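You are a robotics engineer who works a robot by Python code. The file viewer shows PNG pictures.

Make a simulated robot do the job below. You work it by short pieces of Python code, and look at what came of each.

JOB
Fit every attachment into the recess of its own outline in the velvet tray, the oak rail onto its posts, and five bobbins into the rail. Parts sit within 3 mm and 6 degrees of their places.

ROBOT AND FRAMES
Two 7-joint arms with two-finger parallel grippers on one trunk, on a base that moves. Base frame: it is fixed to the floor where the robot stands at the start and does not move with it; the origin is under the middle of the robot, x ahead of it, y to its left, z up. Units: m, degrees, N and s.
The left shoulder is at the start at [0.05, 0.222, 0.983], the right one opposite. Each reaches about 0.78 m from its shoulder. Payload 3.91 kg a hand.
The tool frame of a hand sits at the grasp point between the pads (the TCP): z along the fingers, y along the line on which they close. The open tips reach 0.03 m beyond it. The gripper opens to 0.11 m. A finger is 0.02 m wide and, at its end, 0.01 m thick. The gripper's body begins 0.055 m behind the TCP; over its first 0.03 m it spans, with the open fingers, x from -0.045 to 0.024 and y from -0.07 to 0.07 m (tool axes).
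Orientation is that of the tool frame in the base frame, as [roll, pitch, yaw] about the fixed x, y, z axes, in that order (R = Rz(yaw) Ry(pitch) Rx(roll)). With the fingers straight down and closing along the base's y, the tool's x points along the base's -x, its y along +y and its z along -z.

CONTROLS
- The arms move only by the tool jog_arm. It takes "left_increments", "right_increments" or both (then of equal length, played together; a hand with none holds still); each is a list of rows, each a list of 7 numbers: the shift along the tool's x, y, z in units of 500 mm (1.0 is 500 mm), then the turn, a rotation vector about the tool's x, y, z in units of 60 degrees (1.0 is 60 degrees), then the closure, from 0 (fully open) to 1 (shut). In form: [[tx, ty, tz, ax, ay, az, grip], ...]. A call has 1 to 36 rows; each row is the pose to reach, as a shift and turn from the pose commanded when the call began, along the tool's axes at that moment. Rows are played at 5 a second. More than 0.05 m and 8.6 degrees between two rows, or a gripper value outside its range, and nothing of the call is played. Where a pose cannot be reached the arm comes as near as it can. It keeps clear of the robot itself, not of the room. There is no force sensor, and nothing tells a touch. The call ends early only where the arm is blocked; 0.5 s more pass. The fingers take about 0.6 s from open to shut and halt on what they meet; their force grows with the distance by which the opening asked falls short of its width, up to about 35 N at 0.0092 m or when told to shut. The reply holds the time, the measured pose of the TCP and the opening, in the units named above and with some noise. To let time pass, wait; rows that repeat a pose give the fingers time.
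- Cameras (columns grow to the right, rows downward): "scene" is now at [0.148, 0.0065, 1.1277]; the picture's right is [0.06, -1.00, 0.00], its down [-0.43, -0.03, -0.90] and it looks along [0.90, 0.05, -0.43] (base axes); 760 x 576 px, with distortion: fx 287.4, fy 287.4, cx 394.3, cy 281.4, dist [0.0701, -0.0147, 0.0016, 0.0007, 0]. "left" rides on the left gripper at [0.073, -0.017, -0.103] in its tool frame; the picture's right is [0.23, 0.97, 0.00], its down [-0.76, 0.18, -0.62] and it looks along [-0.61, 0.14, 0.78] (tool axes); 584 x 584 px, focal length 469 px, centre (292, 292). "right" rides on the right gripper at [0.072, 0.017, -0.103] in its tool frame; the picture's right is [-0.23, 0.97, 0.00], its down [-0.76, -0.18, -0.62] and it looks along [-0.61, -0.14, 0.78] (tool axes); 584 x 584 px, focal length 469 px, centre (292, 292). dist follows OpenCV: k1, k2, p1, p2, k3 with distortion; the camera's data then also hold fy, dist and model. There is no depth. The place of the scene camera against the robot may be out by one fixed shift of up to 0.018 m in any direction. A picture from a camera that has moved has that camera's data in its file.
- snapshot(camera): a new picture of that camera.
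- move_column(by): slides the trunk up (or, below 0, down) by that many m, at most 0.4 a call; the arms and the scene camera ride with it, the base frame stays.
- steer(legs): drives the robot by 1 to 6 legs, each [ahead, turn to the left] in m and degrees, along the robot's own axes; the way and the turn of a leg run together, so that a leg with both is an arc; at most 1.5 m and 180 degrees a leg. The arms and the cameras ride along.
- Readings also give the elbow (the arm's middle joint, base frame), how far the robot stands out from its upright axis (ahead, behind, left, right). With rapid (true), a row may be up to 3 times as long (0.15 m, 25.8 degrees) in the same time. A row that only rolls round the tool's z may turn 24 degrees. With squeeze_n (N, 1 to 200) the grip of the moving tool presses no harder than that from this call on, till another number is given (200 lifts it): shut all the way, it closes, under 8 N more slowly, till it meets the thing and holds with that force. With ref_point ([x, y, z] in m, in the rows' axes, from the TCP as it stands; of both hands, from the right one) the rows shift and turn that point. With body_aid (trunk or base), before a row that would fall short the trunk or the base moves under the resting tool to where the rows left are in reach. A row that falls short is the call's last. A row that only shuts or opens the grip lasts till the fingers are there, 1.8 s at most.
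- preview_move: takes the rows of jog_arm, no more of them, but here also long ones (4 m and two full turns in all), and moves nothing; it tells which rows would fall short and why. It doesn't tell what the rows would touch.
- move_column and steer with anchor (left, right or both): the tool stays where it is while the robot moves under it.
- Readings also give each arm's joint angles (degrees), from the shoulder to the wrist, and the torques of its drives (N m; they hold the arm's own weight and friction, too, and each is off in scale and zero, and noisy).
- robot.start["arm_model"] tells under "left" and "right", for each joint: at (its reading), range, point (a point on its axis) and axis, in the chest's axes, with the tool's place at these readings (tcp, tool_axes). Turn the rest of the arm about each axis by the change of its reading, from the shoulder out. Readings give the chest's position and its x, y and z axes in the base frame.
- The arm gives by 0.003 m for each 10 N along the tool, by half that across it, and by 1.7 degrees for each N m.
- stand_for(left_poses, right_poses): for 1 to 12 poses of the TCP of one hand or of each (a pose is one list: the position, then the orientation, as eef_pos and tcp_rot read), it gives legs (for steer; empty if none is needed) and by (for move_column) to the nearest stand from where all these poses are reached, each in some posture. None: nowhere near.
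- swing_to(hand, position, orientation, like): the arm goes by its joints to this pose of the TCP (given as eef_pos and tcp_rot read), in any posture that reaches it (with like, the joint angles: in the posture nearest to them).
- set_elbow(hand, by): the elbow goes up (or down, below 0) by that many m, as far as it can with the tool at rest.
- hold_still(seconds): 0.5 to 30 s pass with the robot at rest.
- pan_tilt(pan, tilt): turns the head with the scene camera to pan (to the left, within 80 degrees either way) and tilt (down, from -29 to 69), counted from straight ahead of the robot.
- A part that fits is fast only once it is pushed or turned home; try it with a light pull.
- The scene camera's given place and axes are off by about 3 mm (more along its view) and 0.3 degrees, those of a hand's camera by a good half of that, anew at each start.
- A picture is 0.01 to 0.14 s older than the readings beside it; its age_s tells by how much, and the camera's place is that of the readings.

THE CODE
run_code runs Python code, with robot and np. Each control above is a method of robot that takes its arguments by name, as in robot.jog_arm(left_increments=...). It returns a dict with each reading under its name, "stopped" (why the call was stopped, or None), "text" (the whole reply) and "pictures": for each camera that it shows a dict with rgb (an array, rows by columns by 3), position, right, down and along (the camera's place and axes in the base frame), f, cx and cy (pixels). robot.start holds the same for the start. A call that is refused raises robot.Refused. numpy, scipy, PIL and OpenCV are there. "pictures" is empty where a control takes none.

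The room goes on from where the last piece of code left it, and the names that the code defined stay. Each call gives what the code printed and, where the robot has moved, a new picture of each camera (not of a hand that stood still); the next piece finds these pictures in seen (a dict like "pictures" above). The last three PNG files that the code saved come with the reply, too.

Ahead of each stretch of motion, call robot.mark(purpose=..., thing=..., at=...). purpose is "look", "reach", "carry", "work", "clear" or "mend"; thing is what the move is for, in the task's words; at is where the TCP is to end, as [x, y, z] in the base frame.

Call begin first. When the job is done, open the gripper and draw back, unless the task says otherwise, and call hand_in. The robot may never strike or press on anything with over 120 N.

Request:
begin()

```text
The code runs in /workdir/runs/start0.
time: 0.0
left_eef_pos: [0.3886, 0.1096, 1.0985]
left_tcp_rot: [-180.0, 0.0, -179.9]
left_width: 0.1101
left_joint angles: [128.3, 25.9, -84.3, 81.5, -56.5, 115.2, -114.8]
left_joint torques: [11.19, 0.17, 4.81, -2.12, 0.09, 0.02, 0.07]
left_elbow: [0.2666, 0.3339, 1.1539]
right_eef_pos: [0.3944, -0.2644, 1.1606]
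right_tcp_rot: [179.9, 0.2, 180.0]
right_width: 0.1099
right_joint angles: [-23.4, 146.7, 53.1, 69.1, -43.3, 115.2, -151.7]
right_joint torques: [11.58, 3.57, 5.02, -2.96, -0.04, -0.07, 0.1]
right_elbow: [0.1617, -0.3724, 1.2145]
trunk travel left (down, up): [-0.225, 0.257]
robot x, y, heading: [-0.0024, 0.0013, -0.1]
stands out: [0.44, 0.293, 0.399, 0.445]
chest position: [0.0013, 0.0003, 0.9837]
chest axes: [[1.0, 0.0, 0.0], [0.0, 1.0, 0.0], [0.0, 0.0, 1.0]]
head pan, tilt: [3.4, 25.5]
at 0 s; pictures: scene, right, left
```

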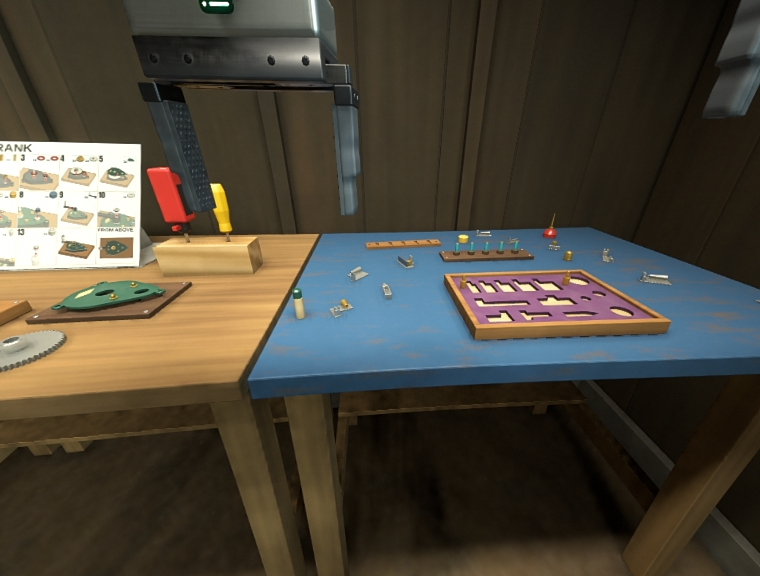

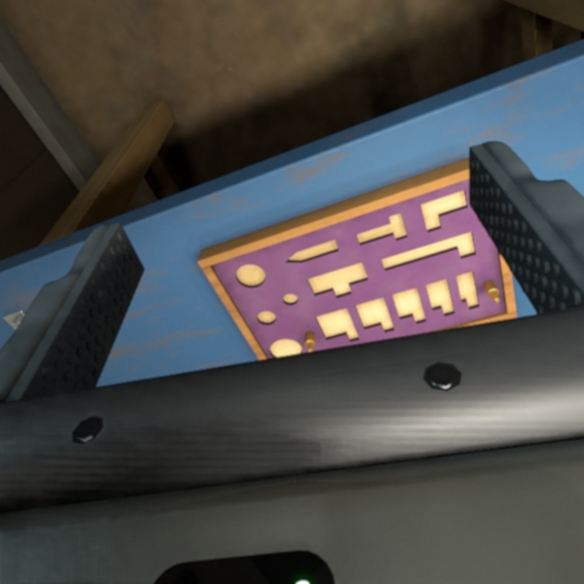

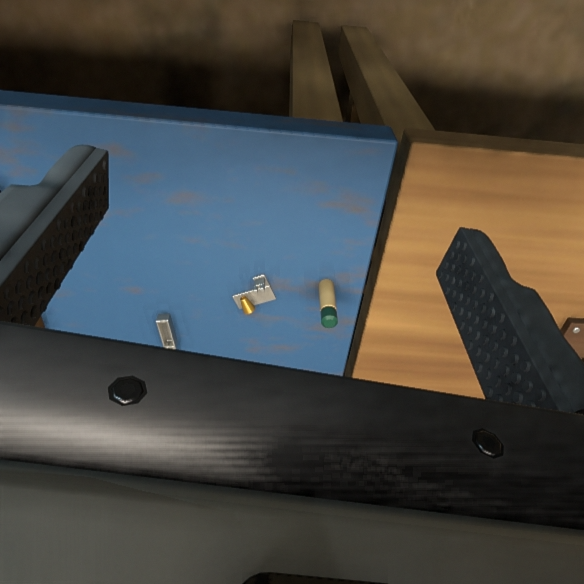

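```python
import cv2, json
from PIL import Image
st=robot.start
print(st.keys())
for k,v in st['pictures'].items():
    print(k,{a:(b if a!='rgb' else b.shape) for a,b in v.items()})
print(json.dumps(st['arm_model'],default=lambda x: np.asarray(x).tolist()))
def crop(img,x0,y0,x1,y1,s,name):
    c=img[y0:y1,x0:x1]
    c=cv2.resize(c,None,fx=s,fy=s,interpolation=cv2.INTER_CUBIC)
    Image.fromarray(c).save(name)
crop(st['pictures']['scene']['rgb'],270,190,700,360,3.5,'a.png')
crop(st['pictures']['right']['rgb'],180,140,540,380,3.5,'b.png')
```

```text
dict_keys(['stopped', 'text', 'time', 'left_eef_pos', 'left_tcp_rot', 'left_width', 'left_joint angles', 'left_joint torques', 'left_elbow', 'right_eef_pos', 'right_tcp_rot', 'right_width', 'right_joint angles', 'right_joint torques', 'right_elbow', 'trunk travel left (down, up)', 'robot x, y, heading', 'stands out', 'chest position', 'chest axes', 'head pan, tilt', 'pictures', 'arm_model'])
scene {'position': array([0.148 , 0.0065, 1.1277]), 'right': array([ 0.0593, -0.9982,  0.    ]), 'down': array([-0.4291, -0.0255, -0.9029]), 'along': array([ 0.9013,  0.0536, -0.4299]), 'f': 287.4, 'cx': 394.3, 'cy': 281.4, 'fy': 287.4, 'dist': array([ 0.0701, -0.0147,  0.0016,  0.0007,  0.    ]), 'model': 'radial', 'age_s': 0.041, 'rgb': (576, 760, 3)}
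right {'position': array([ 0.3196, -0.2477,  1.2636]), 'right': array([0.2276, 0.9737, 0.0029]), 'down': array([ 0.7597, -0.1794,  0.6249]), 'along': array([ 0.609 , -0.14  , -0.7806]), 'f': 468.9, 'cx': 292.0, 'cy': 292.0, 'age_s': 0.049, 'rgb': (584, 584, 3)}
left {'position': array([0.3167, 0.0921, 1.2016]), 'right': array([-0.2288,  0.9735, -0.0011]), 'down': array([0.7626, 0.1799, 0.6213]), 'along': array([ 0.605 ,  0.1413, -0.7835]), 'f': 468.9, 'cx': 292.0, 'cy': 292.0, 'age_s': 0.038, 'rgb': (584, 584, 3)}
{"left": {"at": [128.26, 25.93, -84.29, 81.54, -56.51, 115.16, -114.81], "range": [[-66.0, 170.0], [-23.0, 147.0], [-147.0, 147.0], [2.0, 144.0], [-164.0, 164.0], [-115.0, 115.0], [-172.0, 172.0]], "point": [[0.05, 0.1578, 0.0], [0.05, 0.2222, 0.0], [0.113, 0.2613, 0.0497], [0.2658, 0.3345, 0.1727], [0.314, 0.2701, 0.2219], [0.3886, 0.1093, 0.3053], [0.3886, 0.1093, 0.2503]], "axis": [[0.0, -1.0, 0.0], [-0.6192, 0.0, 0.7852], [-0.7062, -0.4372, -0.5569], [0.6503, -0.0894, -0.7544], [-0.3809, 0.8209, -0.4256], [0.907, 0.4211, 0.0004], [-0.0006, 0.0003, 1.0]], "slides": [false, false, false, false, false, false, false], "tcp": [0.3887, 0.1093, 0.1153], "tool_axes": [[-1.0, -0.0016, -0.0006], [-0.0016, 1.0, -0.0003], [0.0006, -0.0003, -1.0]]}, "right": {"at": [-23.36, 146.67, 53.11, 69.1, -43.32, 115.16, -151.71], "range": [[-66.0, 170.0], [-23.0, 147.0], [-147.0, 147.0], [2.0, 144.0], [-164.0, 164.0], [-115.0, 115.0], [-172.0, 172.0]], "point": [[0.05, -0.1578, 0.0], [0.05, -0.2222, 0.0], [0.0796, -0.2713, 0.0685], [0.1631, -0.3724, 0.2316], [0.2375, -0.348, 0.2842], [0.3933, -0.2641, 0.368], [0.3935, -0.264, 0.313]], "axis": [[0.0, -1.0, 0.0], [-0.918, 0.0, 0.3965], [0.3313, -0.5495, 0.767], [-0.6035, 0.5015, 0.6199], [0.7958, 0.4283, 0.4282], [-0.4738, 0.8806,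 -0.0001], [0.003, 0.0014, -1.0]], "slides": [false, false, false, false, false, false, false], "tcp": [0.3939, -0.2638, 0.178], "tool_axes": [[-1.0, 0.0001, -0.003], [0.0, 1.0, 0.0014], [0.003, 0.0014, -1.0]]}}
at 0 s; pictures: a.png, b.png
```

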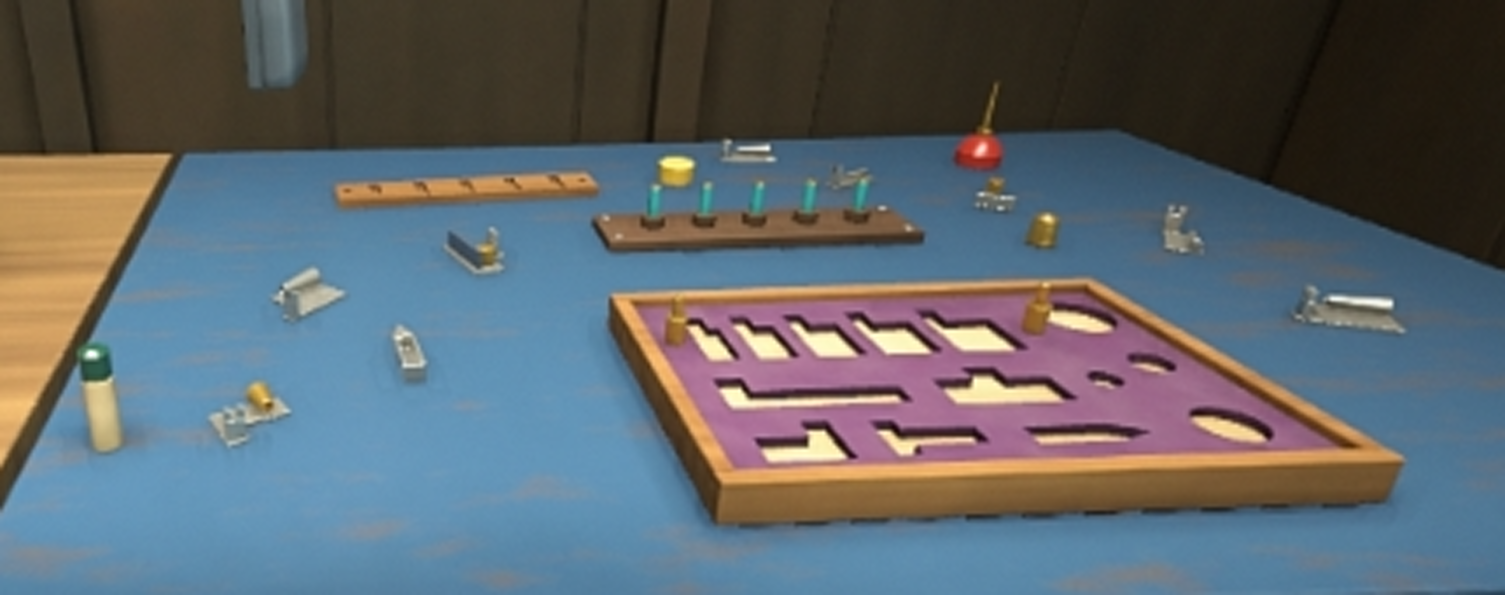

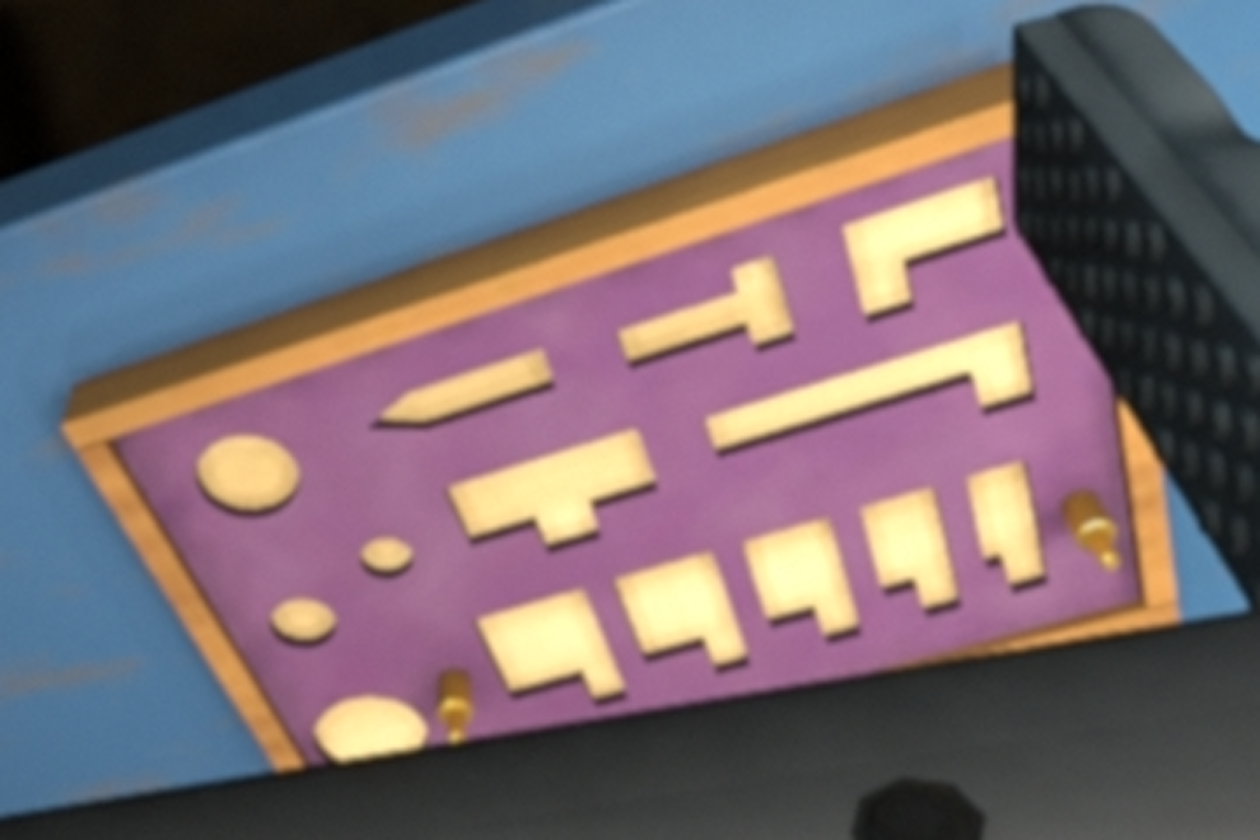

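```python
lib = r'''
import numpy as np, cv2
from PIL import Image
from scipy.spatial.transform import Rotation as Rot
def camR(c):
    R=np.stack([c['right'],c['down'],c['along']],1).astype(float)
    u,s,vt=np.linalg.svd(R); return u@vt
def camK(c):
    return np.array([[c['f'],0,c['cx']],[0,c.get('fy',c['f']),c['cy']],[0,0,1.]])
def proj(c,P):
    P=np.atleast_2d(np.asarray(P,float))
    q=(P-c['position'])@camR(c)
    d=np.asarray(c.get('dist',np.zeros(5)),float)
    x=q[:,0]/q[:,2]; y=q[:,1]/q[:,2]; r2=x*x+y*y
    k=1+d[0]*r2+d[1]*r2*r2+d[4]*r2**3
    xd=x*k+2*d[2]*x*y+d[3]*(r2+2*x*x); yd=y*k+d[2]*(r2+2*y*y)+2*d[3]*x*y
    return np.stack([c['f']*xd+c['cx'],c.get('fy',c['f'])*yd+c['cy']],1)
def ray(c,uv):
    uv=np.atleast_2d(np.asarray(uv,float))
    d=np.asarray(c.get('dist',np.zeros(5)),float)
    n=cv2.undistortPointsIter(uv.reshape(-1,1,2),camK(c),d,None,None,(3,50,1e-10)).reshape(-1,2)
    v=np.c_[n,np.ones(len(n))]@camR(c).T
    return v/np.linalg.norm(v,axis=1,keepdims=True)
def onz(c,uv,z):
    v=ray(c,uv); t=(z-c['position'][2])/v[:,2]
    return c['position']+v*t[:,None]
def tri(obs):
    A=np.zeros((3,3)); b=np.zeros(3)
    for c,uv in obs:
        v=ray(c,uv)[0]; M=np.eye(3)-np.outer(v,v); A+=M; b+=M@c['position']
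    P=np.linalg.solve(A,b)
    return P,[float(np.linalg.norm(proj(c,P)[0]-uv)) for c,uv in obs]
def crop(img,x0,y0,x1,y1,s,name=None):
    c=img[y0:y1,x0:x1]
    c=cv2.resize(c,None,fx=s,fy=s,interpolation=cv2.INTER_CUBIC)
    if name: Image.fromarray(c).save(name)
    return c
'''
open('lib.py','w').write(lib); exec(lib)
S=st['pictures']['scene']; R0=st['pictures']['right']; L0=st['pictures']['left']
def a2(u,v): return (270+(u+.5)/3.5-.5,190+(v+.5)/3.5-.5)
def b2(u,v): return (180+(u+.5)/3.5-.5,140+(v+.5)/3.5-.5)
print('tray corner top',tri([(S,a2(1403,459)),(R0,b2(62,428))]))
print('post R tip',tri([(S,a2(1043,284)),(R0,b2(458,742))]))
print('post L tip',tri([(S,a2(678,296)),(R0,b2(1112,568))]))
print('needle top',tri([(S,a2(93,348)),(L0,(330,320))]))
print('table corner',tri([(S,(248,380)),(L0,(397,142))]))
```

```text
tray corner top (array([ 0.56934556, -0.40171237,  0.86962816]), [3.085242781066903, 3.4207468404224586])
post R tip (array([ 0.70379796, -0.31041007,  0.89224822]), [3.0040299468863787, 4.771585350550749])
post L tip (array([ 0.68027473, -0.10404583,  0.88874926]), [3.053732613109683, 6.107921043842335])
needle top (array([0.55475663, 0.18414359, 0.9172782 ]), [3.194995582731763, 5.960806965368282])
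table corner (array([0.42351001, 0.20414184, 0.85341569]), [5.4488510132533765, 8.159186297314992])
at 0 s; pictures: none, as the robot has not moved
```

```python
robot.mark(purpose="look",thing="tray and attachments",at=[0.394,-0.264,1.16])
r=robot.pan_tilt(pan=-22,tilt=30)
print(r['text'])
S1=robot.snapshot(camera='scene')['pictures']['scene']
crop(S1['rgb'],130,170,680,380,2.8,'a.png');
```

```text
time: 1.3
left_eef_pos: [0.3886, 0.1096, 1.0985]
left_tcp_rot: [-180.0, 0.0, -179.9]
left_width: 0.1101
left_joint angles: [128.3, 25.9, -84.3, 81.5, -56.5, 115.2, -114.8]
left_joint torques: [11.22, 0.21, 4.78, -2.14, 0.08, 0.03, 0.06]
left_elbow: [0.2666, 0.3339, 1.1539]
right_eef_pos: [0.3944, -0.2644, 1.1606]
right_tcp_rot: [179.9, 0.2, 180.0]
right_width: 0.1099
right_joint angles: [-23.4, 146.7, 53.1, 69.1, -43.3, 115.2, -151.7]
right_joint torques: [12.08, 3.51, 5.18, -3.21, 0.0, -0.07, 0.04]
right_elbow: [0.1617, -0.3724, 1.2145]
trunk travel left (down, up): [-0.225, 0.257]
robot x, y, heading: [-0.0024, 0.0013, -0.1]
stands out: [0.44, 0.293, 0.399, 0.445]
chest position: [0.0013, 0.0003, 0.9837]
chest axes: [[1.0, 0.0, 0.0], [0.0, 1.0, 0.0], [0.0, 0.0, 1.0]]
head pan, tilt: [-22.0, 30.1]
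at 1 s; pictures: scene, a.png
```

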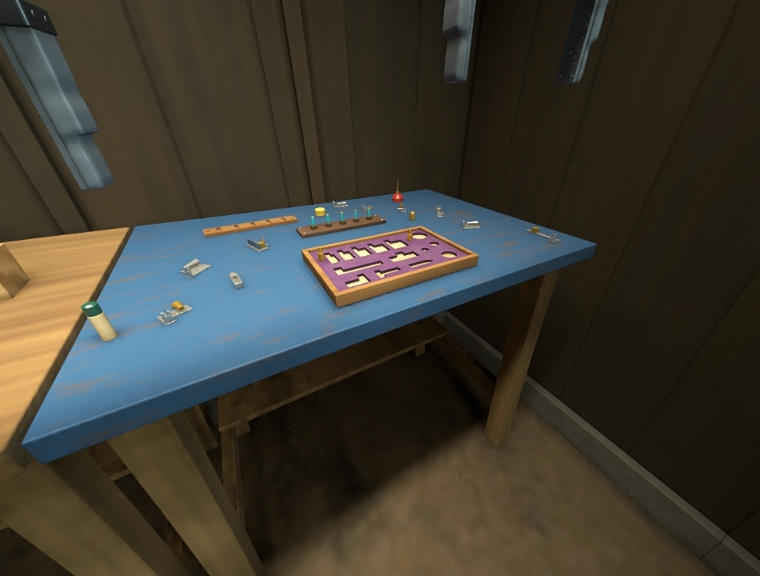

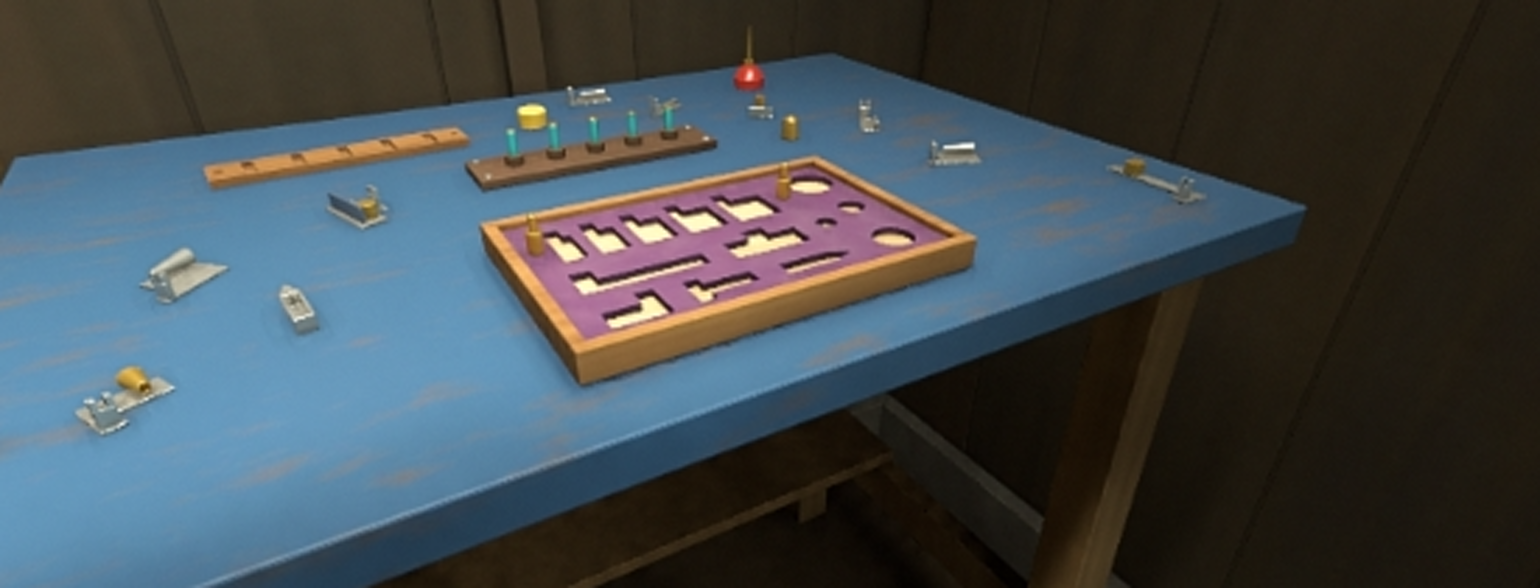

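```python
from scipy.optimize import least_squares
def c2(u,v): return (130+(u+.5)/2.8-.5,170+(v+.5)/2.8-.5)
obs=[ [(S,a2(1403,459)),(S1,c2(976,238)),(R0,b2(62,428))],
 [(S,a2(1043,284)),(S1,c2(784,163)),(R0,b2(458,742))],
 [(S,a2(678,296)),(S1,c2(532,213)),(R0,b2(1112,568))],
 [(S,a2(1147,431)),(S1,c2(848,252)),(R0,b2(372,425))],
 [(S,a2(93,350)),(S1,(89.5,305)),(L0,(330,320))],
 [(S,(248,380)),(S1,(22,441)),(L0,(397,142))],
 [(S,a2(268,403)),(S1,c2(143,386)),(L0,(245.5,300))],
]
def sh(c,d):
    if 'dist' in c:
        c=dict(c); c['position']=c['position']+d
    return c
def res(x):
    out=[]
    for o in obs:
        oo=[(sh(c,x),uv) for c,uv in o]
        P,_=tri(oo)
        for c,uv in oo: out+=list(proj(c,P)[0]-uv)
    return np.r_[out,x/0.012]
s=least_squares(res,np.zeros(3)); dS=s.x; print(dS)
for o in obs: print(tri([(sh(c,dS),uv) for c,uv in o]))
S1c=sh(S1,dS)
names={'needle':(107,337),'binder':c2(125,405),'shuttle':c2(300,315),'hemA':c2(185,280),'ruffler':c2(358,213),'railL':c2(210,183),'railR':c2(468,142),'wax':c2(532,123),'hemB':c2(590,101),'hemC':c2(665,110),'oil':c2(749,86),'quilter':c2(760,114),'thimble':c2(791,136),'hemD':c2(869,123),'hemE':c2(955,159),'tuck':c2(1158,186),'b1':c2(514,165),'b5':c2(670,138),'tabFL':(22,441),'tabFR':(597,243),'tabBR':(428,189),'tabBL':(135,226),'trayFL':c2(583,385),'trayFR':c2(973,265)}
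for k,v in names.items(): print(k,onz(S1c,v,0.85)[0].round(3))
```

```text
[ 0.00264391 -0.01035467 -0.01054851]
(array([ 0.57083911, -0.4066529 ,  0.86230819]), [0.33381850506023253, 0.2703961854222398, 0.15621312688678973])
(array([ 0.70334802, -0.31449864,  0.88733895]), [0.5917925472634519, 0.47273400930574877, 0.10822580534221318])
(array([ 0.67518492, -0.10940222,  0.88747498]), [0.7332045920229071, 0.8382433027186837, 0.44945059596779036])
(array([ 0.59484722, -0.31709668,  0.85708629]), [0.08334161110043802, 0.18485308312808255, 0.31773912017605077])
(array([0.57870264, 0.18813181, 0.89212269]), [0.5789678425609791, 0.754169797601766, 0.3249978544924235])
(array([0.43162302, 0.20441705, 0.8364432 ]), [1.0350182845522993, 1.1529274155652869, 0.38795589035048816])
(array([0.61215827, 0.11391007, 0.84548559]), [0.2915491952506972, 0.24862872793813437, 0.30065666875527813])
needle [0.562 0.182 0.85 ]
binder [0.587 0.116 0.85 ]
shuttle [0.656 0.039 0.85 ]
hemA [0.736 0.111 0.85 ]
ruffler [0.818 0.007 0.85 ]
railL [0.933 0.121 0.85 ]
railR [ 0.972 -0.093  0.85 ]
wax [ 1.014 -0.163  0.85 ]
hemB [ 1.076 -0.24   0.85 ]
hemC [ 1.01 -0.31  0.85]
oil [ 1.071 -0.437  0.85 ]
quilter [ 0.955 -0.403  0.85 ]
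thimble [ 0.872 -0.402  0.85 ]
hemD [ 0.88  -0.498  0.85 ]
hemE [ 0.748 -0.515  0.85 ]
tuck [ 0.622 -0.632  0.85 ]
b1 [ 0.888 -0.125  0.85 ]
b5 [ 0.912 -0.284  0.85 ]
tabFL [0.419 0.193 0.85 ]
tabFR [ 0.544 -0.705  0.85 ]
tabBR [ 1.184 -0.617  0.85 ]
tabBL [1.062 0.285 0.85 ]
trayFL [ 0.514 -0.107  0.85 ]
trayFR [ 0.556 -0.396  0.85 ]
at 1 s; pictures: none, as the robot has not moved
```

```python
for k,v in names.items(): print(k,onz(S1c,v,0.838)[0].round(3))
robot.mark(purpose="look",thing="room for the base under the table",at=[0.394,-0.264,1.16])
r=robot.pan_tilt(pan=-15,tilt=62)
S2=robot.snapshot(camera='scene')['pictures']['scene']
print({a:b for a,b in S2.items() if a!='rgb'})
g=(255*(S2['rgb']/255.)**0.55).astype(np.uint8)
crop(g,0,0,760,576,1.8,'a.png');
```

```text
needle [0.582 0.192 0.838]
binder [0.608 0.123 0.838]
shuttle [0.68  0.044 0.838]
hemA [0.764 0.119 0.838]
ruffler [0.85  0.009 0.838]
railL [0.969 0.129 0.838]
railR [ 1.011 -0.095  0.838]
wax [ 1.055 -0.168  0.838]
hemB [ 1.12  -0.248  0.838]
hemC [ 1.05  -0.322  0.838]
oil [ 1.114 -0.455  0.838]
quilter [ 0.993 -0.419  0.838]
thimble [ 0.906 -0.418  0.838]
hemD [ 0.914 -0.518  0.838]
hemE [ 0.776 -0.536  0.838]
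tuck [ 0.645 -0.659  0.838]
b1 [ 0.923 -0.129  0.838]
b5 [ 0.948 -0.295  0.838]
tabFL [0.431 0.204 0.838]
tabFR [ 0.563 -0.735  0.838]
tabBR [ 1.232 -0.643  0.838]
tabBL [1.105 0.301 0.838]
trayFL [ 0.531 -0.109  0.838]
trayFR [ 0.575 -0.412  0.838]
{'position': array([ 0.1103, -0.0189,  1.068 ]), 'right': array([-0.2595, -0.9657,  0.    ]), 'down': array([-0.8522,  0.229 , -0.4705]), 'along': array([ 0.4544, -0.1221, -0.8824]), 'f': 287.4, 'cx': 394.3, 'cy': 281.4, 'fy': 287.4, 'dist': array([ 0.0701, -0.0147,  0.0016,  0.0007,  0.    ]), 'model': 'radial', 'age_s': 0.042}
at 3 s; pictures: scene, a.png
```

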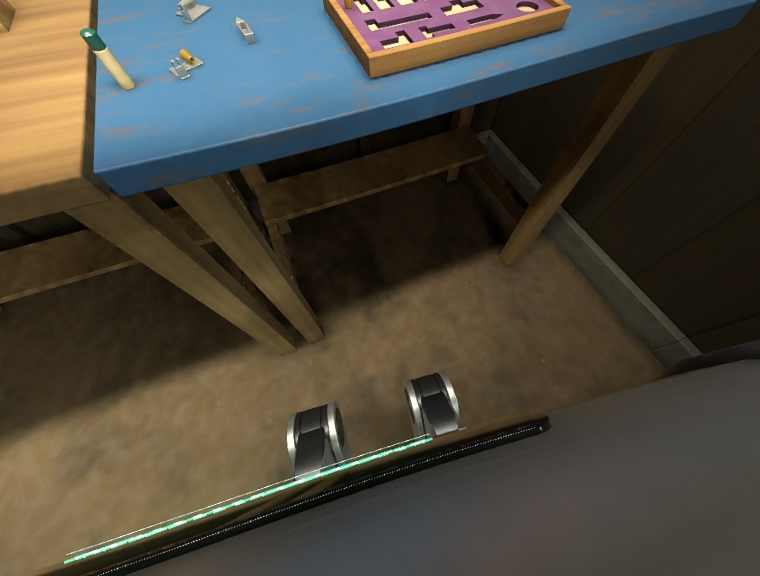

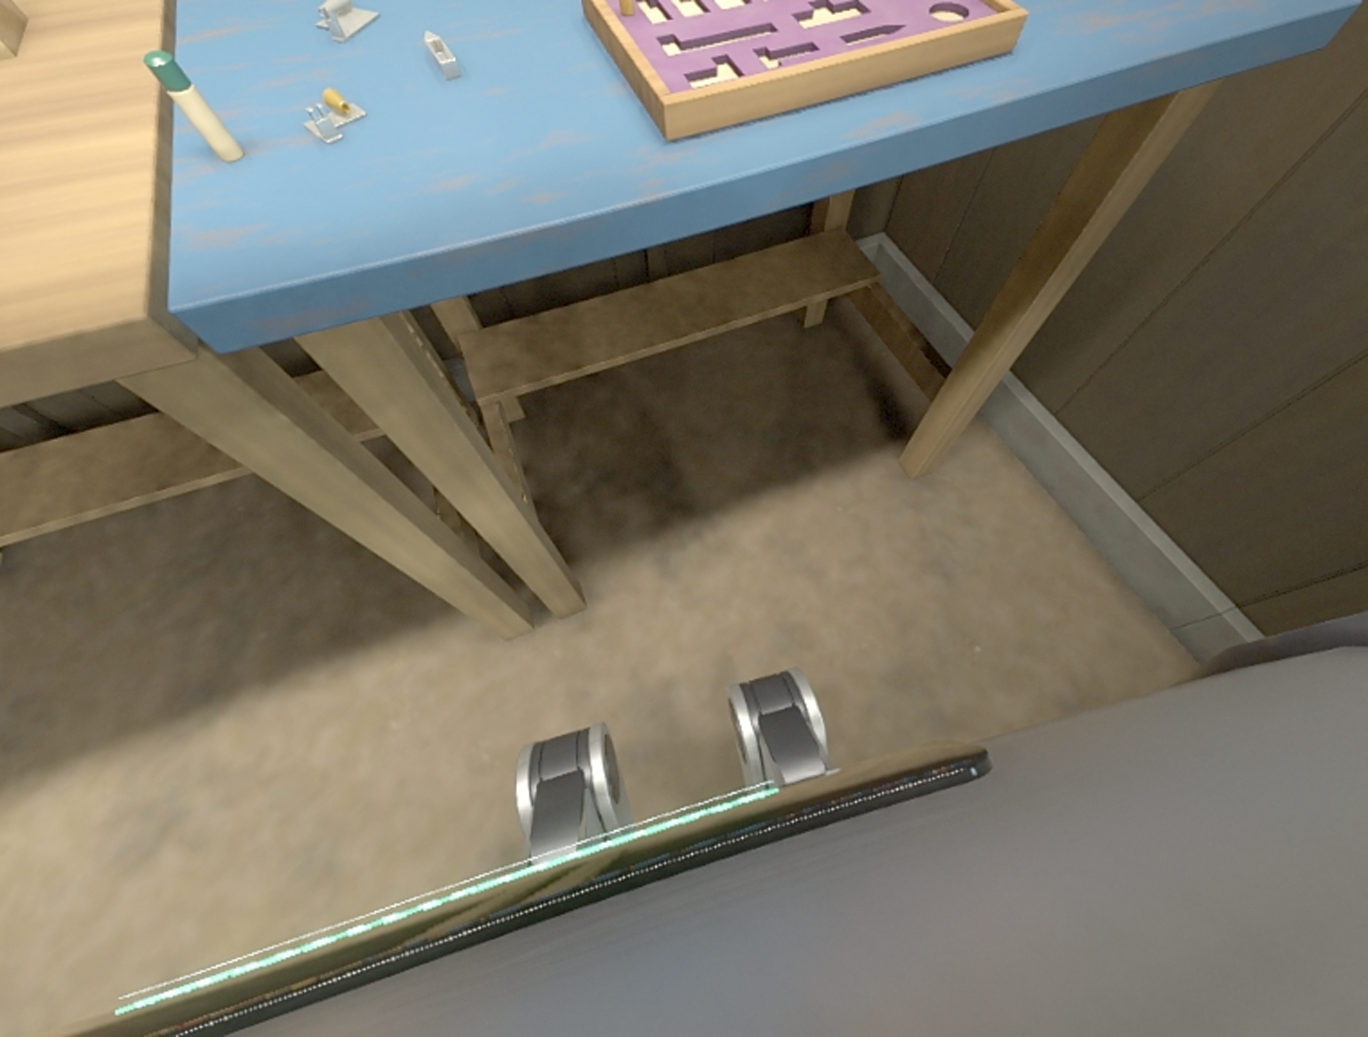

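```python
S2c=sh(S2,dS)
def d2(u,v): return ((u+.5)/1.8-.5,(v+.5)/1.8-.5)
th=np.radians(8.0); U=np.array([np.cos(th),np.sin(th),0]); V=np.array([-np.sin(th),np.cos(th),0])
for k,v in {'legL_in':d2(587,608),'legL_out':d2(556,618),'legR_in':d2(912,478),'wallbase':d2(1172,630),'wallbase2':d2(985,420),'shelf':d2(700,340)}.items():
    P=onz(S2c,v,0)[0]; print(k,P.round(3),(P@U).round(3),(P@V).round(3))
print(tri([(S2c,d2(168,311)),(S1c,(22,441)),(sh(S,dS),(248,380)),(L0,(397,142))]))
print(tri([(S2c,d2(220,353)),(S1c,(46,463)),(sh(S,dS),(252,400))]))
print(tri([(S2c,d2(668,140)),(S1c,c2(583,385)),(sh(S,dS),a2(718,524))]))
for k,v in names.items():
    P=onz(S1c,v,0.838)[0]; print(k,(P@U).round(3),(P@V).round(3))
for z in (0.35,0.45,0.55): print('knee',z,onz(S2c,[d2(565,733),d2(765,676),d2(517,770),d2(820,700)],z).round(3).tolist())
lib2=r'''
class Arm:
    def __init__(s,m):
        s.at=np.radians(m['at']); s.rng=np.radians(m['range']); s.pt=np.array(m['point']); s.ax=np.array(m['axis']); s.ax/=np.linalg.norm(s.ax,axis=1,keepdims=True)
        s.tcp=np.array(m['tcp']); R=np.array(m['tool_axes']).T; u,_,vt=np.linalg.svd(R); s.R=u@vt
    def fk(s,q,full=False):
        R=np.eye(3); t=np.zeros(3); pts=[];axs=[]
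        for i in range(7):
            pts.append(R@s.pt[i]+t); axs.append(R@s.ax[i])
            a=s.ax[i]; d=q[i]-s.at[i]; K=np.array([[0,-a[2],a[1]],[a[2],0,-a[0]],[-a[1],a[0],0]])
            Ri=np.eye(3)+np.sin(d)*K+(1-np.cos(d))*K@K
            t=R@(s.pt[i]-Ri@s.pt[i])+t; R=R@Ri
        p=R@s.tcp+t; Rt=R@s.R
        if full: return p,Rt,np.array(pts),np.array(axs)
        return p,Rt
    def ik(s,p,Rt,q0,it=80,margin=np.radians(3)):
        q=np.array(q0,float); lo=s.rng[:,0]+margin; hi=s.rng[:,1]-margin
        for _ in range(it):
            pp,RR,pts,axs=s.fk(q,True)
            e=np.r_[p-pp,0.3*Rot.from_matrix(Rt@RR.T).as_rotvec()]
            if np.linalg.norm(e)<2e-4: break
            J=np.r_[np.cross(axs,pp-pts).T,0.3*axs.T]
            act=np.ones(7,bool)
            for k in range(3):
                Ja=J*act
                dq=Ja.T@np.linalg.solve(Ja@Ja.T+1e-4*np.eye(6),e)
                bad=((q<=lo+1e-9)&(dq<0))|((q>=hi-1e-9)&(dq>0))
                if not bad.any(): break
                act&=~bad
            n=np.abs(dq).max()
            if n>0.3: dq*=0.3/n
            q=np.clip(q+dq,lo,hi)
        return q,np.linalg.norm(e)
'''
open('lib2.py','w').write(lib2); exec(lib2)
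ARM={h:Arm(st['arm_model'][h]) for h in ('left','right')}
for h in ARM:
    p,R,pts,axs=ARM[h].fk(np.radians([0,0,0,0,0,0,0]),True); print(h,p.round(3),R.round(2).tolist(),pts.round(3).tolist(),axs.round(2).tolist())
```

```text
legL_in [0.494 0.134 0.   ] 0.508 0.064
legL_out [0.49  0.199 0.   ] 0.512 0.129
legR_in [ 0.609 -0.656  0.   ] 0.512 -0.734
wallbase [ 0.157 -0.984  0.   ] 0.018 -0.997
wallbase2 [ 0.717 -0.9    0.   ] 0.585 -0.991
shelf [ 1.173 -0.285  0.   ] 1.122 -0.445
(array([0.43196563, 0.2052402 , 0.83532727]), [1.3337925621767148, 1.8634926754958463, 0.5505621559903957, 0.8935936674939312])
(array([0.43120363, 0.20479755, 0.80112868]), [0.8103074718832751, 2.7131062884001755, 1.353694700291752])
(array([ 0.53266491, -0.1093281 ,  0.83706986]), [0.36961179807561095, 0.2694426302899865, 0.37138893622080643])
needle 0.603 0.109
binder 0.619 0.037
shuttle 0.68 -0.051
hemA 0.773 0.011
ruffler 0.843 -0.109
railL 0.978 -0.007
railR 0.988 -0.235
wax 1.021 -0.313
hemB 1.074 -0.402
hemC 0.995 -0.465
oil 1.039 -0.606
quilter 0.925 -0.553
thimble 0.839 -0.54
hemD 0.833 -0.641
hemE 0.694 -0.639
tuck 0.547 -0.742
b1 0.896 -0.256
b5 0.898 -0.424
tabFL 0.456 0.142
tabFR 0.455 -0.806
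tabBR 1.131 -0.809
tabBL 1.136 0.144
trayFL 0.51 -0.182
trayFR 0.512 -0.488
knee 0.35 [[0.218, 0.129, 0.35], [0.216, -0.131, 0.35], [0.193, 0.188, 0.35], [0.171, -0.19, 0.35]]
knee 0.45 [[0.203, 0.107, 0.45], [0.202, -0.117, 0.45], [0.182, 0.158, 0.45], [0.163, -0.167, 0.45]]
knee 0.55 [[0.188, 0.084, 0.55], [0.187, -0.103, 0.55], [0.171, 0.127, 0.55], [0.155, -0.145, 0.55]]
left [ 0.05   0.222 -0.776] [[-1.0, 0.0, -0.0], [0.0, 1.0, -0.0], [0.0, -0.0, -1.0]] [[0.05, 0.158, 0.0], [0.05, 0.222, 0.0], [0.05, 0.222, -0.089], [0.07, 0.222, -0.298], [0.05, 0.222, -0.39], [0.05, 0.222, -0.586], [0.05, 0.222, -0.641]] [[0.0, -1.0, 0.0], [1.0, 0.0, -0.0], [0.0, 0.0, 1.0], [-0.0, -1.0, 0.0], [0.0, 0.0, 1.0], [0.0, -1.0, 0.0], [0.0, 0.0, 1.0]]
right [ 0.05  -0.222 -0.776] [[-1.0, -0.0, 0.0], [-0.0, 1.0, 0.0], [-0.0, 0.0, -1.0]] [[0.05, -0.158, 0.0], [0.05, -0.222, 0.0], [0.05, -0.222, -0.089], [0.07, -0.222, -0.298], [0.05, -0.222, -0.39], [0.05, -0.222, -0.586], [0.05, -0.222, -0.641]] [[0.0, -1.0, 0.0], [-1.0, 0.0, 0.0], [0.0, 0.0, -1.0], [-0.0, -1.0, 0.0], [0.0, 0.0, -1.0], [-0.0, -1.0, -0.0], [0.0, 0.0, -1.0]]
at 3 s; pictures: none, as the robot has not moved
```

```python
def W(u,v,z=0.): return u*U+v*V+np.array([0,0,z])
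def showstand(r):
    print({k:v for k,v in r.items() if k not in('text','pictures')} if isinstance(r,dict) else r)
    if isinstance(r,dict) and r.get('legs'):
        x,y,h=0,0,0
        for a,t in r['legs']:
            t=np.radians(t)
            if abs(t)<1e-6: x+=a*np.cos(h); y+=a*np.sin(h)
            else: x+=a/t*(np.sin(h+t)-np.sin(h)); y+=-a/t*(np.cos(h+t)-np.cos(h))
            h+=t
        print('  -> U,V,rel heading',round(np.array([x,y,0])@U,3),round(np.array([x,y,0])@V,3),round(np.degrees(h)-8,1))
for poses in ([[*W(1.074,-0.402,0.87),180,0,-172]],[[*W(1.074,-0.402,0.87),180,0,-172],[*W(0.67,-0.3,0.88),180,0,-172]],[[*W(0.9,-0.34,0.89),180,0,-172],[*W(0.67,-0.3,0.88),180,0,-172]]):
    try:
        r=robot.stand_for(right_poses=poses); print(r['text']); showstand(r)
    except Exception as e: print('ERR',e)
```

```text
legs: None
by: None
{'stopped': None, 'legs': None, 'by': None}
legs: None
by: None
{'stopped': None, 'legs': None, 'by': None}
legs: [[0.0, -26.6], [0.3354, 0.0], [0.0, 56.6]]
by: 0.1
{'stopped': None, 'legs': [[0.0, -26.6], [0.3354, 0.0], [0.0, 56.6]], 'by': 0.1}
  -> U,V,rel heading 0.276 -0.19 22.0
at 3 s; pictures: scene
```

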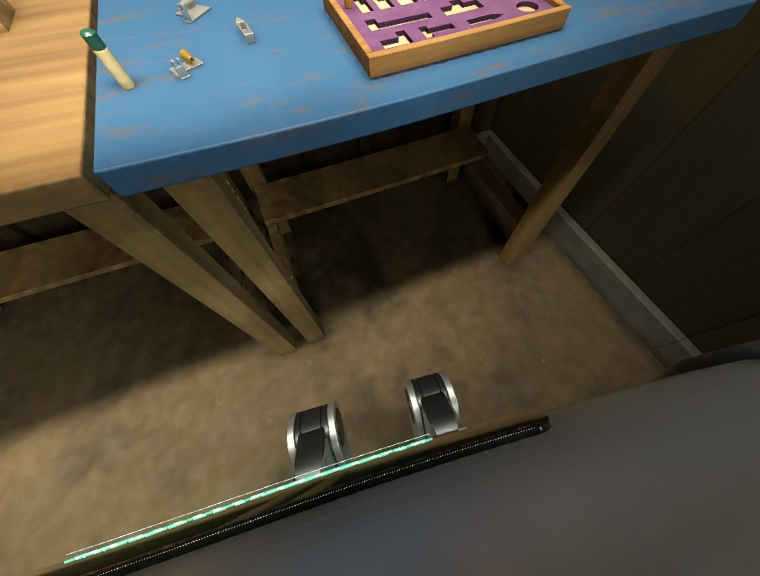

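```python
def Rtool(az,tilt=0.):
    # az: direction (deg, base frame) of the tool's -x (forward); tilt: fingers lean toward az
    R0_=np.array([[-1,0,0],[0,1,0],[0,0,-1.]])
    return Rot.from_euler('z',az,degrees=True).as_matrix()@Rot.from_euler('y',-tilt,degrees=True).as_matrix()@R0_
def rpy(R): return Rot.from_matrix(R).as_euler('xyz',degrees=True)
def standUV(r):
    if r['legs'] is None: return None
    x,y,h=0,0,0
    for a,t in r['legs']:
        t=np.radians(t)
        if abs(t)<1e-6: x+=a*np.cos(h); y+=a*np.sin(h)
        else: x+=a/t*(np.sin(h+t)-np.sin(h)); y+=-a/t*(np.cos(h+t)-np.cos(h))
        h+=t
    return (round(np.array([x,y,0])@U,3),round(np.array([x,y,0])@V,3),round(np.degrees(h)-8,1),r['by'])
for u in (0.93,0.96,0.99,1.02,1.05,1.074):
    for tilt in (0,15,30,45):
        r=robot.stand_for(right_poses=[[*W(u,-0.402,0.87),*rpy(Rtool(8,tilt))]]); print(u,tilt,standUV(r))
```

```text
0.93 0 (np.float64(0.255), np.float64(-0.339), np.float64(52.0), 0.1)
0.93 15 (np.float64(0.276), np.float64(-0.19), np.float64(22.0), 0.0)
0.93 30 (np.float64(0.276), np.float64(-0.19), np.float64(22.0), 0.0)
0.93 45 (np.float64(0.276), np.float64(-0.19), np.float64(7.0), 0.0)
0.96 0 (np.float64(0.255), np.float64(-0.339), np.float64(52.0), 0.1)
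0.96 15 (np.float64(0.255), np.float64(-0.339), np.float64(52.0), 0.0)
0.96 30 (np.float64(0.276), np.float64(-0.19), np.float64(22.0), 0.0)
0.96 45 (np.float64(0.276), np.float64(-0.19), np.float64(7.0), 0.0)
0.99 0 (np.float64(0.255), np.float64(-0.339), np.float64(52.0), 0.1)
0.99 15 (np.float64(0.255), np.float64(-0.339), np.float64(52.0), 0.0)
0.99 30 (np.float64(0.276), np.float64(-0.19), np.float64(22.0), 0.0)
0.99 45 (np.float64(0.276), np.float64(-0.19), np.float64(22.0), 0.0)
1.02 0 (np.float64(0.255), np.float64(-0.339), np.float64(82.0), 0.1)
1.02 15 (np.float64(0.255), np.float64(-0.339), np.float64(52.0), 0.0)
1.02 30 (np.float64(0.255), np.float64(-0.339), np.float64(52.0), 0.0)
1.02 45 (np.float64(0.276), np.float64(-0.19), np.float64(22.0), 0.0)
1.05 0 None
1.05 15 (np.float64(0.255), np.float64(-0.339), np.float64(52.0), 0.0)
1.05 30 (np.float64(0.255), np.float64(-0.339), np.float64(52.0), 0.0)
1.05 45 (np.float64(0.255), np.float64(-0.339), np.float64(52.0), 0.0)
1.074 0 None
1.074 15 (np.float64(0.255), np.float64(-0.339), np.float64(82.0), 0.0)
1.074 30 (np.float64(0.255), np.float64(-0.339), np.float64(52.0), 0.0)
1.074 45 (np.float64(0.255), np.float64(-0.339), np.float64(52.0), 0.0)
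at 3 s; pictures: scene
```

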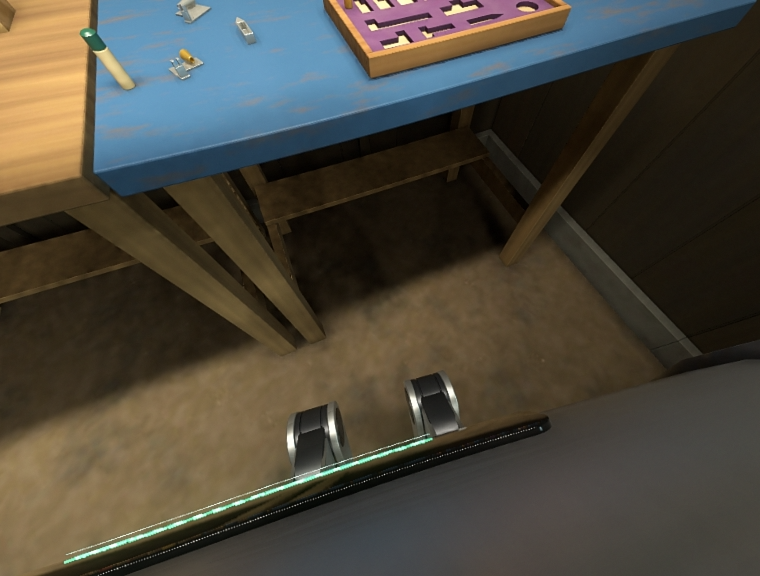

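```python
def chestT(u0,v0,hd,z): return W(u0,v0,z),Rot.from_euler('z',hd+8,degrees=True).as_matrix()
def bestik(h,p,R,C,q0=None):
    A=ARM[h]; c,Rc=C; pl=Rc.T@(p-c); Rl=Rc.T@R
    mid=A.rng.mean(1); half=(A.rng[:,1]-A.rng[:,0])/2
    def f(q):
        pp,RR=A.fk(q)
        return np.r_[1000*(pp-pl),300*Rot.from_matrix(Rl@RR.T).as_rotvec(),((q-mid)/half)**3*np.array([1,1,1,.3,1,1,.3])]
    best=None
    for q7 in ((-110,0,110) if q0 is None else (None,)):
        qq=np.radians([60,45,-70,80,-30,80,q7]) if q0 is None else np.clip(np.radians(q0),A.rng[:,0]+1e-3,A.rng[:,1]-1e-3)
        s=least_squares(f,qq,bounds=(A.rng[:,0],A.rng[:,1]),max_nfev=60)
        if best is None or s.cost<best.cost: best=s
    q=best.x; pp,RR,pts,_=A.fk(q,True)
    return np.degrees(q).round(0),round(1000*np.linalg.norm(pp-pl),1),(Rc@pts[3]+c).round(2)
for z in (1.083,1.15,1.22):
    print('chest',z)
    C=chestT(0.26,-0.30,0,z)
    for h,u,v,zz in (('left',0.6,0.11,0.9),('left',0.545,-0.22,0.88),('left',0.545,-0.22,0.98),('left',0.84,-0.11,0.88),('left',0.84,-0.11,0.96),('right',0.547,-0.74,0.88),('right',0.67,-0.3,0.98)):
        print(h,u,v,zz,*bestik(h,W(u,v,zz),Rtool(8),C))
    C=chestT(0.26,-0.30,55,z)
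    for h,u,v,zz in (('right',1.03,-0.4,0.88),('right',0.67,-0.3,0.88),('right',0.67,-0.3,0.98),('right',0.55,-0.45,0.88)):
        print('B',h,u,v,zz,*bestik(h,W(u,v,zz),Rtool(8),C))
for z in (0.95,1.0,1.05):
    r=robot.stand_for(right_poses=[[*W(0.99,-0.402,z),*rpy(Rtool(8,0))]]); print(z,standUV(r))
print(robot.preview_move(right_increments=[[0,0,0.85,0,0,0,0]])['text'])
```

```text
chest 1.083
left 0.6 0.11 0.9 [  56.   89.  -54.  116.  -90.   92. -154.] 0.0 [0.3  0.26 1.08]
left 0.545 -0.22 0.88 [ 101.   32. -103.  132.  -88.   78.  -81.] 0.0 [0.56 0.14 1.13]
left 0.545 -0.22 0.98 [118.  33. -97. 129. -67.  82. -87.] 0.0 [0.53 0.14 1.2 ]
left 0.84 -0.11 0.88 [  93.   25.  -99.   58.  -83.   85. -147.] 0.0 [0.58 0.11 1.09]
left 0.84 -0.11 0.96 [ 103.   24. -103.   56.  -76.   91. -149.] 0.0 [0.58 0.1  1.14]
right 0.547 -0.74 0.88 [  34.  107.  -47.  121.  -83.   73. -161.] 0.0 [ 0.39 -0.76  1.15]
right 0.67 -0.3 0.98 [ 113.   14. -101.   93.  -68.   84. -104.] 0.0 [ 0.66 -0.49  1.19]
B right 1.03 -0.4 0.88 [  85.   77.  -85.   43.  -90.   89. -160.] 0.0 [ 0.81 -0.37  1.08]
B right 0.67 -0.3 0.88 [ 33. 107. -43. 144. -89.  73. -82.] 1.1 [ 0.76 -0.47  1.15]
B right 0.67 -0.3 0.98 [ 41. 110. -25. 141. -67.  89. -86.] 0.0 [ 0.75 -0.49  1.17]
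B right 0.55 -0.45 0.88 [-40. 147. -90. 144.  72.  44.  70.] 84.2 [ 0.75 -0.26  1.27]
chest 1.15
left 0.6 0.11 0.9 [  48.   88.  -59.  114.  -96.   81. -153.] 0.0 [0.3  0.26 1.14]
left 0.545 -0.22 0.88 [  88.   31. -106.  129. -103.   78.  -80.] 0.0 [0.56 0.14 1.13]
left 0.545 -0.22 0.98 [ 107.   32. -102.  132.  -81.   79.  -82.] 0.0 [0.55 0.14 1.22]
left 0.84 -0.11 0.88 [  84.   24.  -96.   55.  -89.   80. -148.] 0.0 [0.58 0.11 1.12]
left 0.84 -0.11 0.96 [  95.   25. -100.   58.  -82.   86. -147.] 0.0 [0.58 0.11 1.17]
right 0.547 -0.74 0.88 [  29.  102.  -53.  119.  -92.   64. -158.] 0.0 [ 0.41 -0.77  1.2 ]
right 0.67 -0.3 0.98 [ 104.   14. -102.   95.  -78.   80. -101.] 0.0 [ 0.67 -0.49  1.21]
B right 1.03 -0.4 0.88 [  70.   75.  -80.   39.  -86.   80. -161.] 0.0 [ 0.81 -0.36  1.12]
B right 0.67 -0.3 0.88 [ -3. 109. -29. 141.  77. -56. 106.] 0.0 [ 0.78 -0.43  1.24]
B right 0.67 -0.3 0.98 [ 36. 110. -38. 144. -81.  77. -84.] 0.7 [ 0.76 -0.48  1.23]
B right 0.55 -0.45 0.88 [  41.  134. -115.  144. -116.   26. -112.] 68.7 [ 0.66 -0.54  1.29]
chest 1.22
left 0.6 0.11 0.9 [  44.   84.  -66.  110. -102.   71. -153.] 0.0 [0.32 0.26 1.19]
left 0.545 -0.22 0.88 [  74.   31. -107.  123. -116.   78.  -83.] 0.0 [0.55 0.14 1.14]
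left 0.545 -0.22 0.98 [  94.   31. -105.  131.  -96.   78.  -80.] 0.0 [0.56 0.14 1.23]
left 0.84 -0.11 0.88 [  76.   20.  -94.   48.  -94.   75. -151.] 0.0 [0.58 0.09 1.15]
left 0.84 -0.11 0.96 [  86.   24.  -97.   56.  -88.   81. -148.] 0.0 [0.58 0.11 1.2 ]
right 0.547 -0.74 0.88 [  13.   94.  -47.  113. -101.   57. -156.] 0.0 [ 0.43 -0.77  1.23]
right 0.67 -0.3 0.98 [  93.   14. -103.   95.  -88.   78. -100.] 0.0 [ 0.68 -0.48  1.23]
B right 1.03 -0.4 0.88 [  59.   66.  -76.   26.  -82.   73. -168.] 0.0 [ 0.81 -0.33  1.15]
B right 0.67 -0.3 0.88 [ 12.  91. -51. 134.  61. -62. 106.] 0.0 [ 0.79 -0.44  1.21]
B right 0.67 -0.3 0.98 [ 12. 109. -35. 143.  84. -62. 102.] 0.0 [ 0.77 -0.45  1.31]
B right 0.55 -0.45 0.88 [-46. 110. -53. 144. -19. -39. 172.] 33.1 [ 0.81 -0.38  1.27]
0.95 (np.float64(0.255), np.float64(-0.339), np.float64(52.0), 0.1)
1.0 (np.float64(0.255), np.float64(-0.339), np.float64(52.0), 0.2)
1.05 (np.float64(0.255), np.float64(-0.339), np.float64(52.0), 0.2)
every row is in reach
at 3 s; pictures: scene
```

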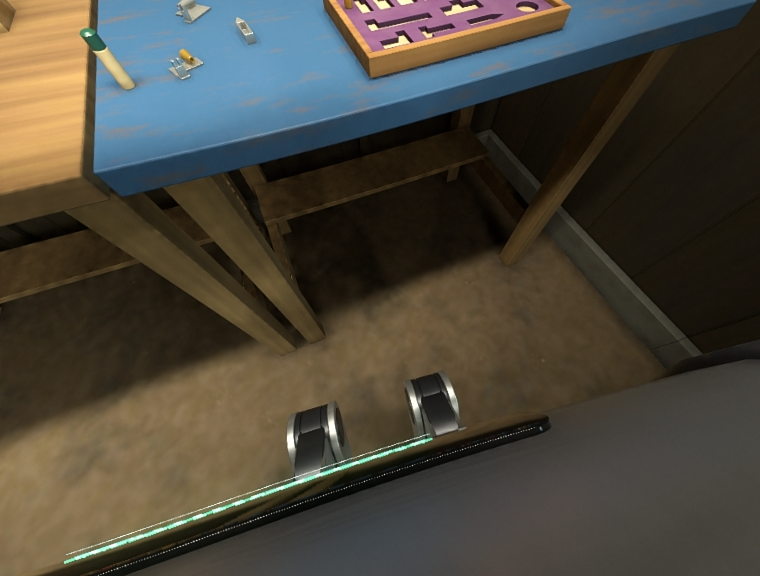

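```python
LOG=[]
def rec(r):
    global cur
    cur=r; LOG.append({k:v for k,v in r.items() if k not in('pictures','text')}); return r
robot.mark(purpose="reach",thing="attachments: trunk to working height",at=[0.39,0.11,1.25])
r=rec(robot.move_column(by=0.15)); print(r['text'])
C=(np.array(r['chest position']),np.eye(3))
p=np.array([0.33,-0.40,1.10]); R=Rtool(0)
q,e,el=bestik('right',p,R,C,[45,75,-60,115,-85,80,-140]); print(q,e,el)
```

```text
time: 5.0
left_eef_pos: [0.3891, 0.1098, 1.2469]
left_tcp_rot: [-180.0, 0.0, -179.9]
left_width: 0.1101
left_joint angles: [128.2, 26.1, -84.4, 81.7, -56.5, 115.0, -114.8]
left_joint torques: [11.82, -0.25, 5.02, -2.41, 0.2, 0.11, 0.03]
left_elbow: [0.267, 0.336, 1.3054]
right_eef_pos: [0.3945, -0.2639, 1.311]
right_tcp_rot: [179.9, 0.2, 180.0]
right_width: 0.1099
right_joint angles: [-23.3, 146.6, 53.0, 69.3, -43.3, 115.0, -151.7]
right_joint torques: [12.13, 3.52, 5.33, -3.25, -0.01, 0.0, 0.03]
right_elbow: [0.1614, -0.3732, 1.365]
trunk travel left (down, up): [-0.375, 0.107]
robot x, y, heading: [-0.0024, 0.0013, -0.1]
stands out: [0.44, 0.293, 0.4, 0.446]
chest position: [0.0003, -0.0004, 1.133]
chest axes: [[1.0, 0.0, -0.0001], [0.0, 1.0, 0.0], [0.0001, 0.0, 1.0]]
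head pan, tilt: [-15.0, 61.9]
[ 125.   83.  -96.  111.  -75.  115. -149.] 0.0 [ 0.1  -0.52  1.16]
at 5 s; pictures: scene, right, left
```

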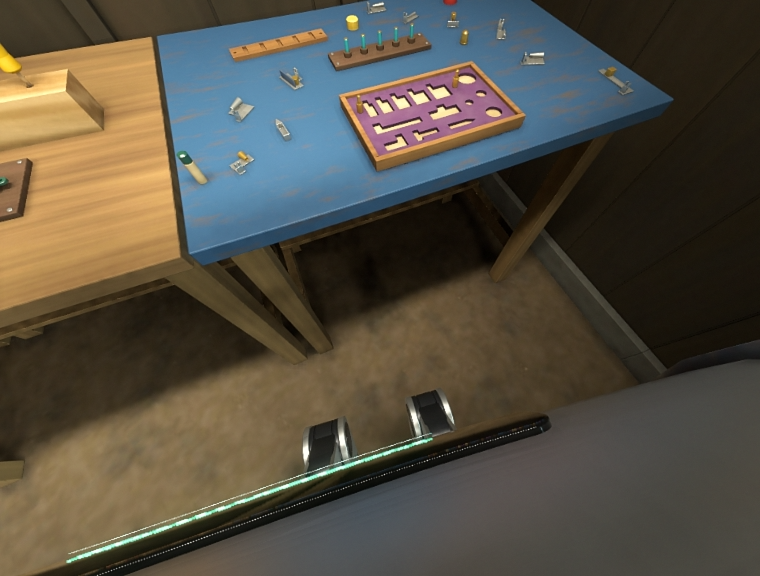

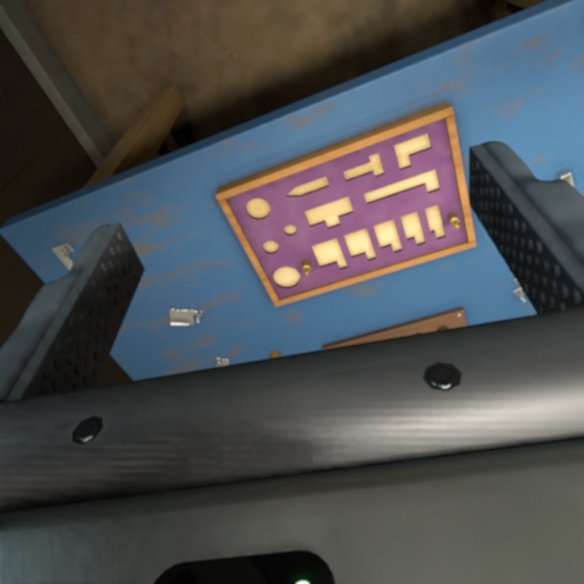

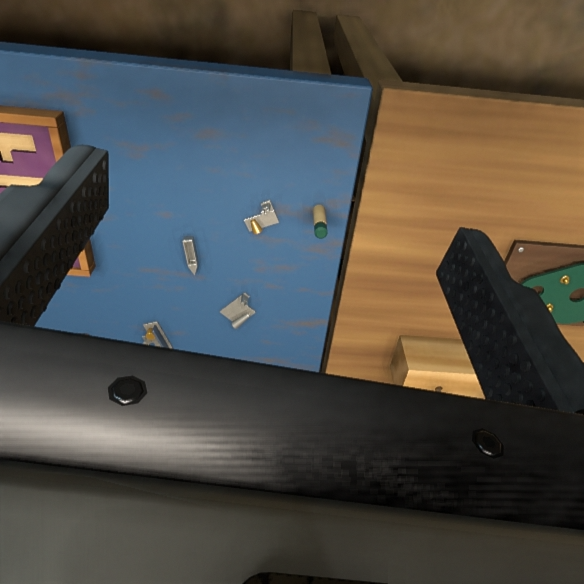

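```python
PICS={'S0':S,'S1':S1,'S2':S2,'R0':R0,'L0':L0,'S3':seen['scene'],'R1':seen['right'],'L1':seen['left']}
READ={'R0':st,'L0':st,'R1':cur,'L1':cur}
p=np.array([0.27,-0.41,1.02]); R=Rtool(0)
q,e,el=bestik('right',p,R,C,[45,75,-60,115,-85,80,-140]); print(q,e,el)
robot.mark(purpose="reach",thing="attachments right of the tray",at=p.tolist())
try:
    r=rec(robot.swing_to(hand='right',position=p.tolist(),orientation=rpy(R).tolist(),like=q.tolist())); print(r['text'])
except robot.Refused as ex: print('refused',ex)
```

```text
[  32.  118.  -30.  127.  -68.   80. -160.] 0.0 [-0.   -0.49  1.25]
time: 8.0
left_eef_pos: [0.3881, 0.1106, 1.2491]
left_tcp_rot: [-180.0, 0.0, -179.9]
left_width: 0.1101
left_joint angles: [128.4, 25.9, -84.3, 81.4, -56.4, 115.3, -114.9]
left_joint torques: [11.57, -0.12, 4.86, -2.12, 0.08, 0.03, 0.08]
left_elbow: [0.2679, 0.3341, 1.3044]
right_eef_pos: [0.2705, -0.4095, 1.02]
right_tcp_rot: [-179.8, 0.1, -179.9]
right_width: 0.1099
right_joint angles: [32.7, 117.2, -30.3, 126.7, -68.8, 80.8, -159.4]
right_joint torques: [3.67, 5.73, 7.13, -1.47, 0.06, 0.04, 0.11]
right_elbow: [-0.0038, -0.492, 1.2519]
trunk travel left (down, up): [-0.375, 0.107]
robot x, y, heading: [-0.0024, 0.0013, -0.1]
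stands out: [0.434, 0.293, 0.399, 0.561]
chest position: [0.0007, -0.0002, 1.1317]
chest axes: [[1.0, 0.0, 0.0], [0.0, 1.0, 0.0], [0.0, 0.0, 1.0]]
head pan, tilt: [-15.0, 61.9]
at 8 s; pictures: scene, right
```

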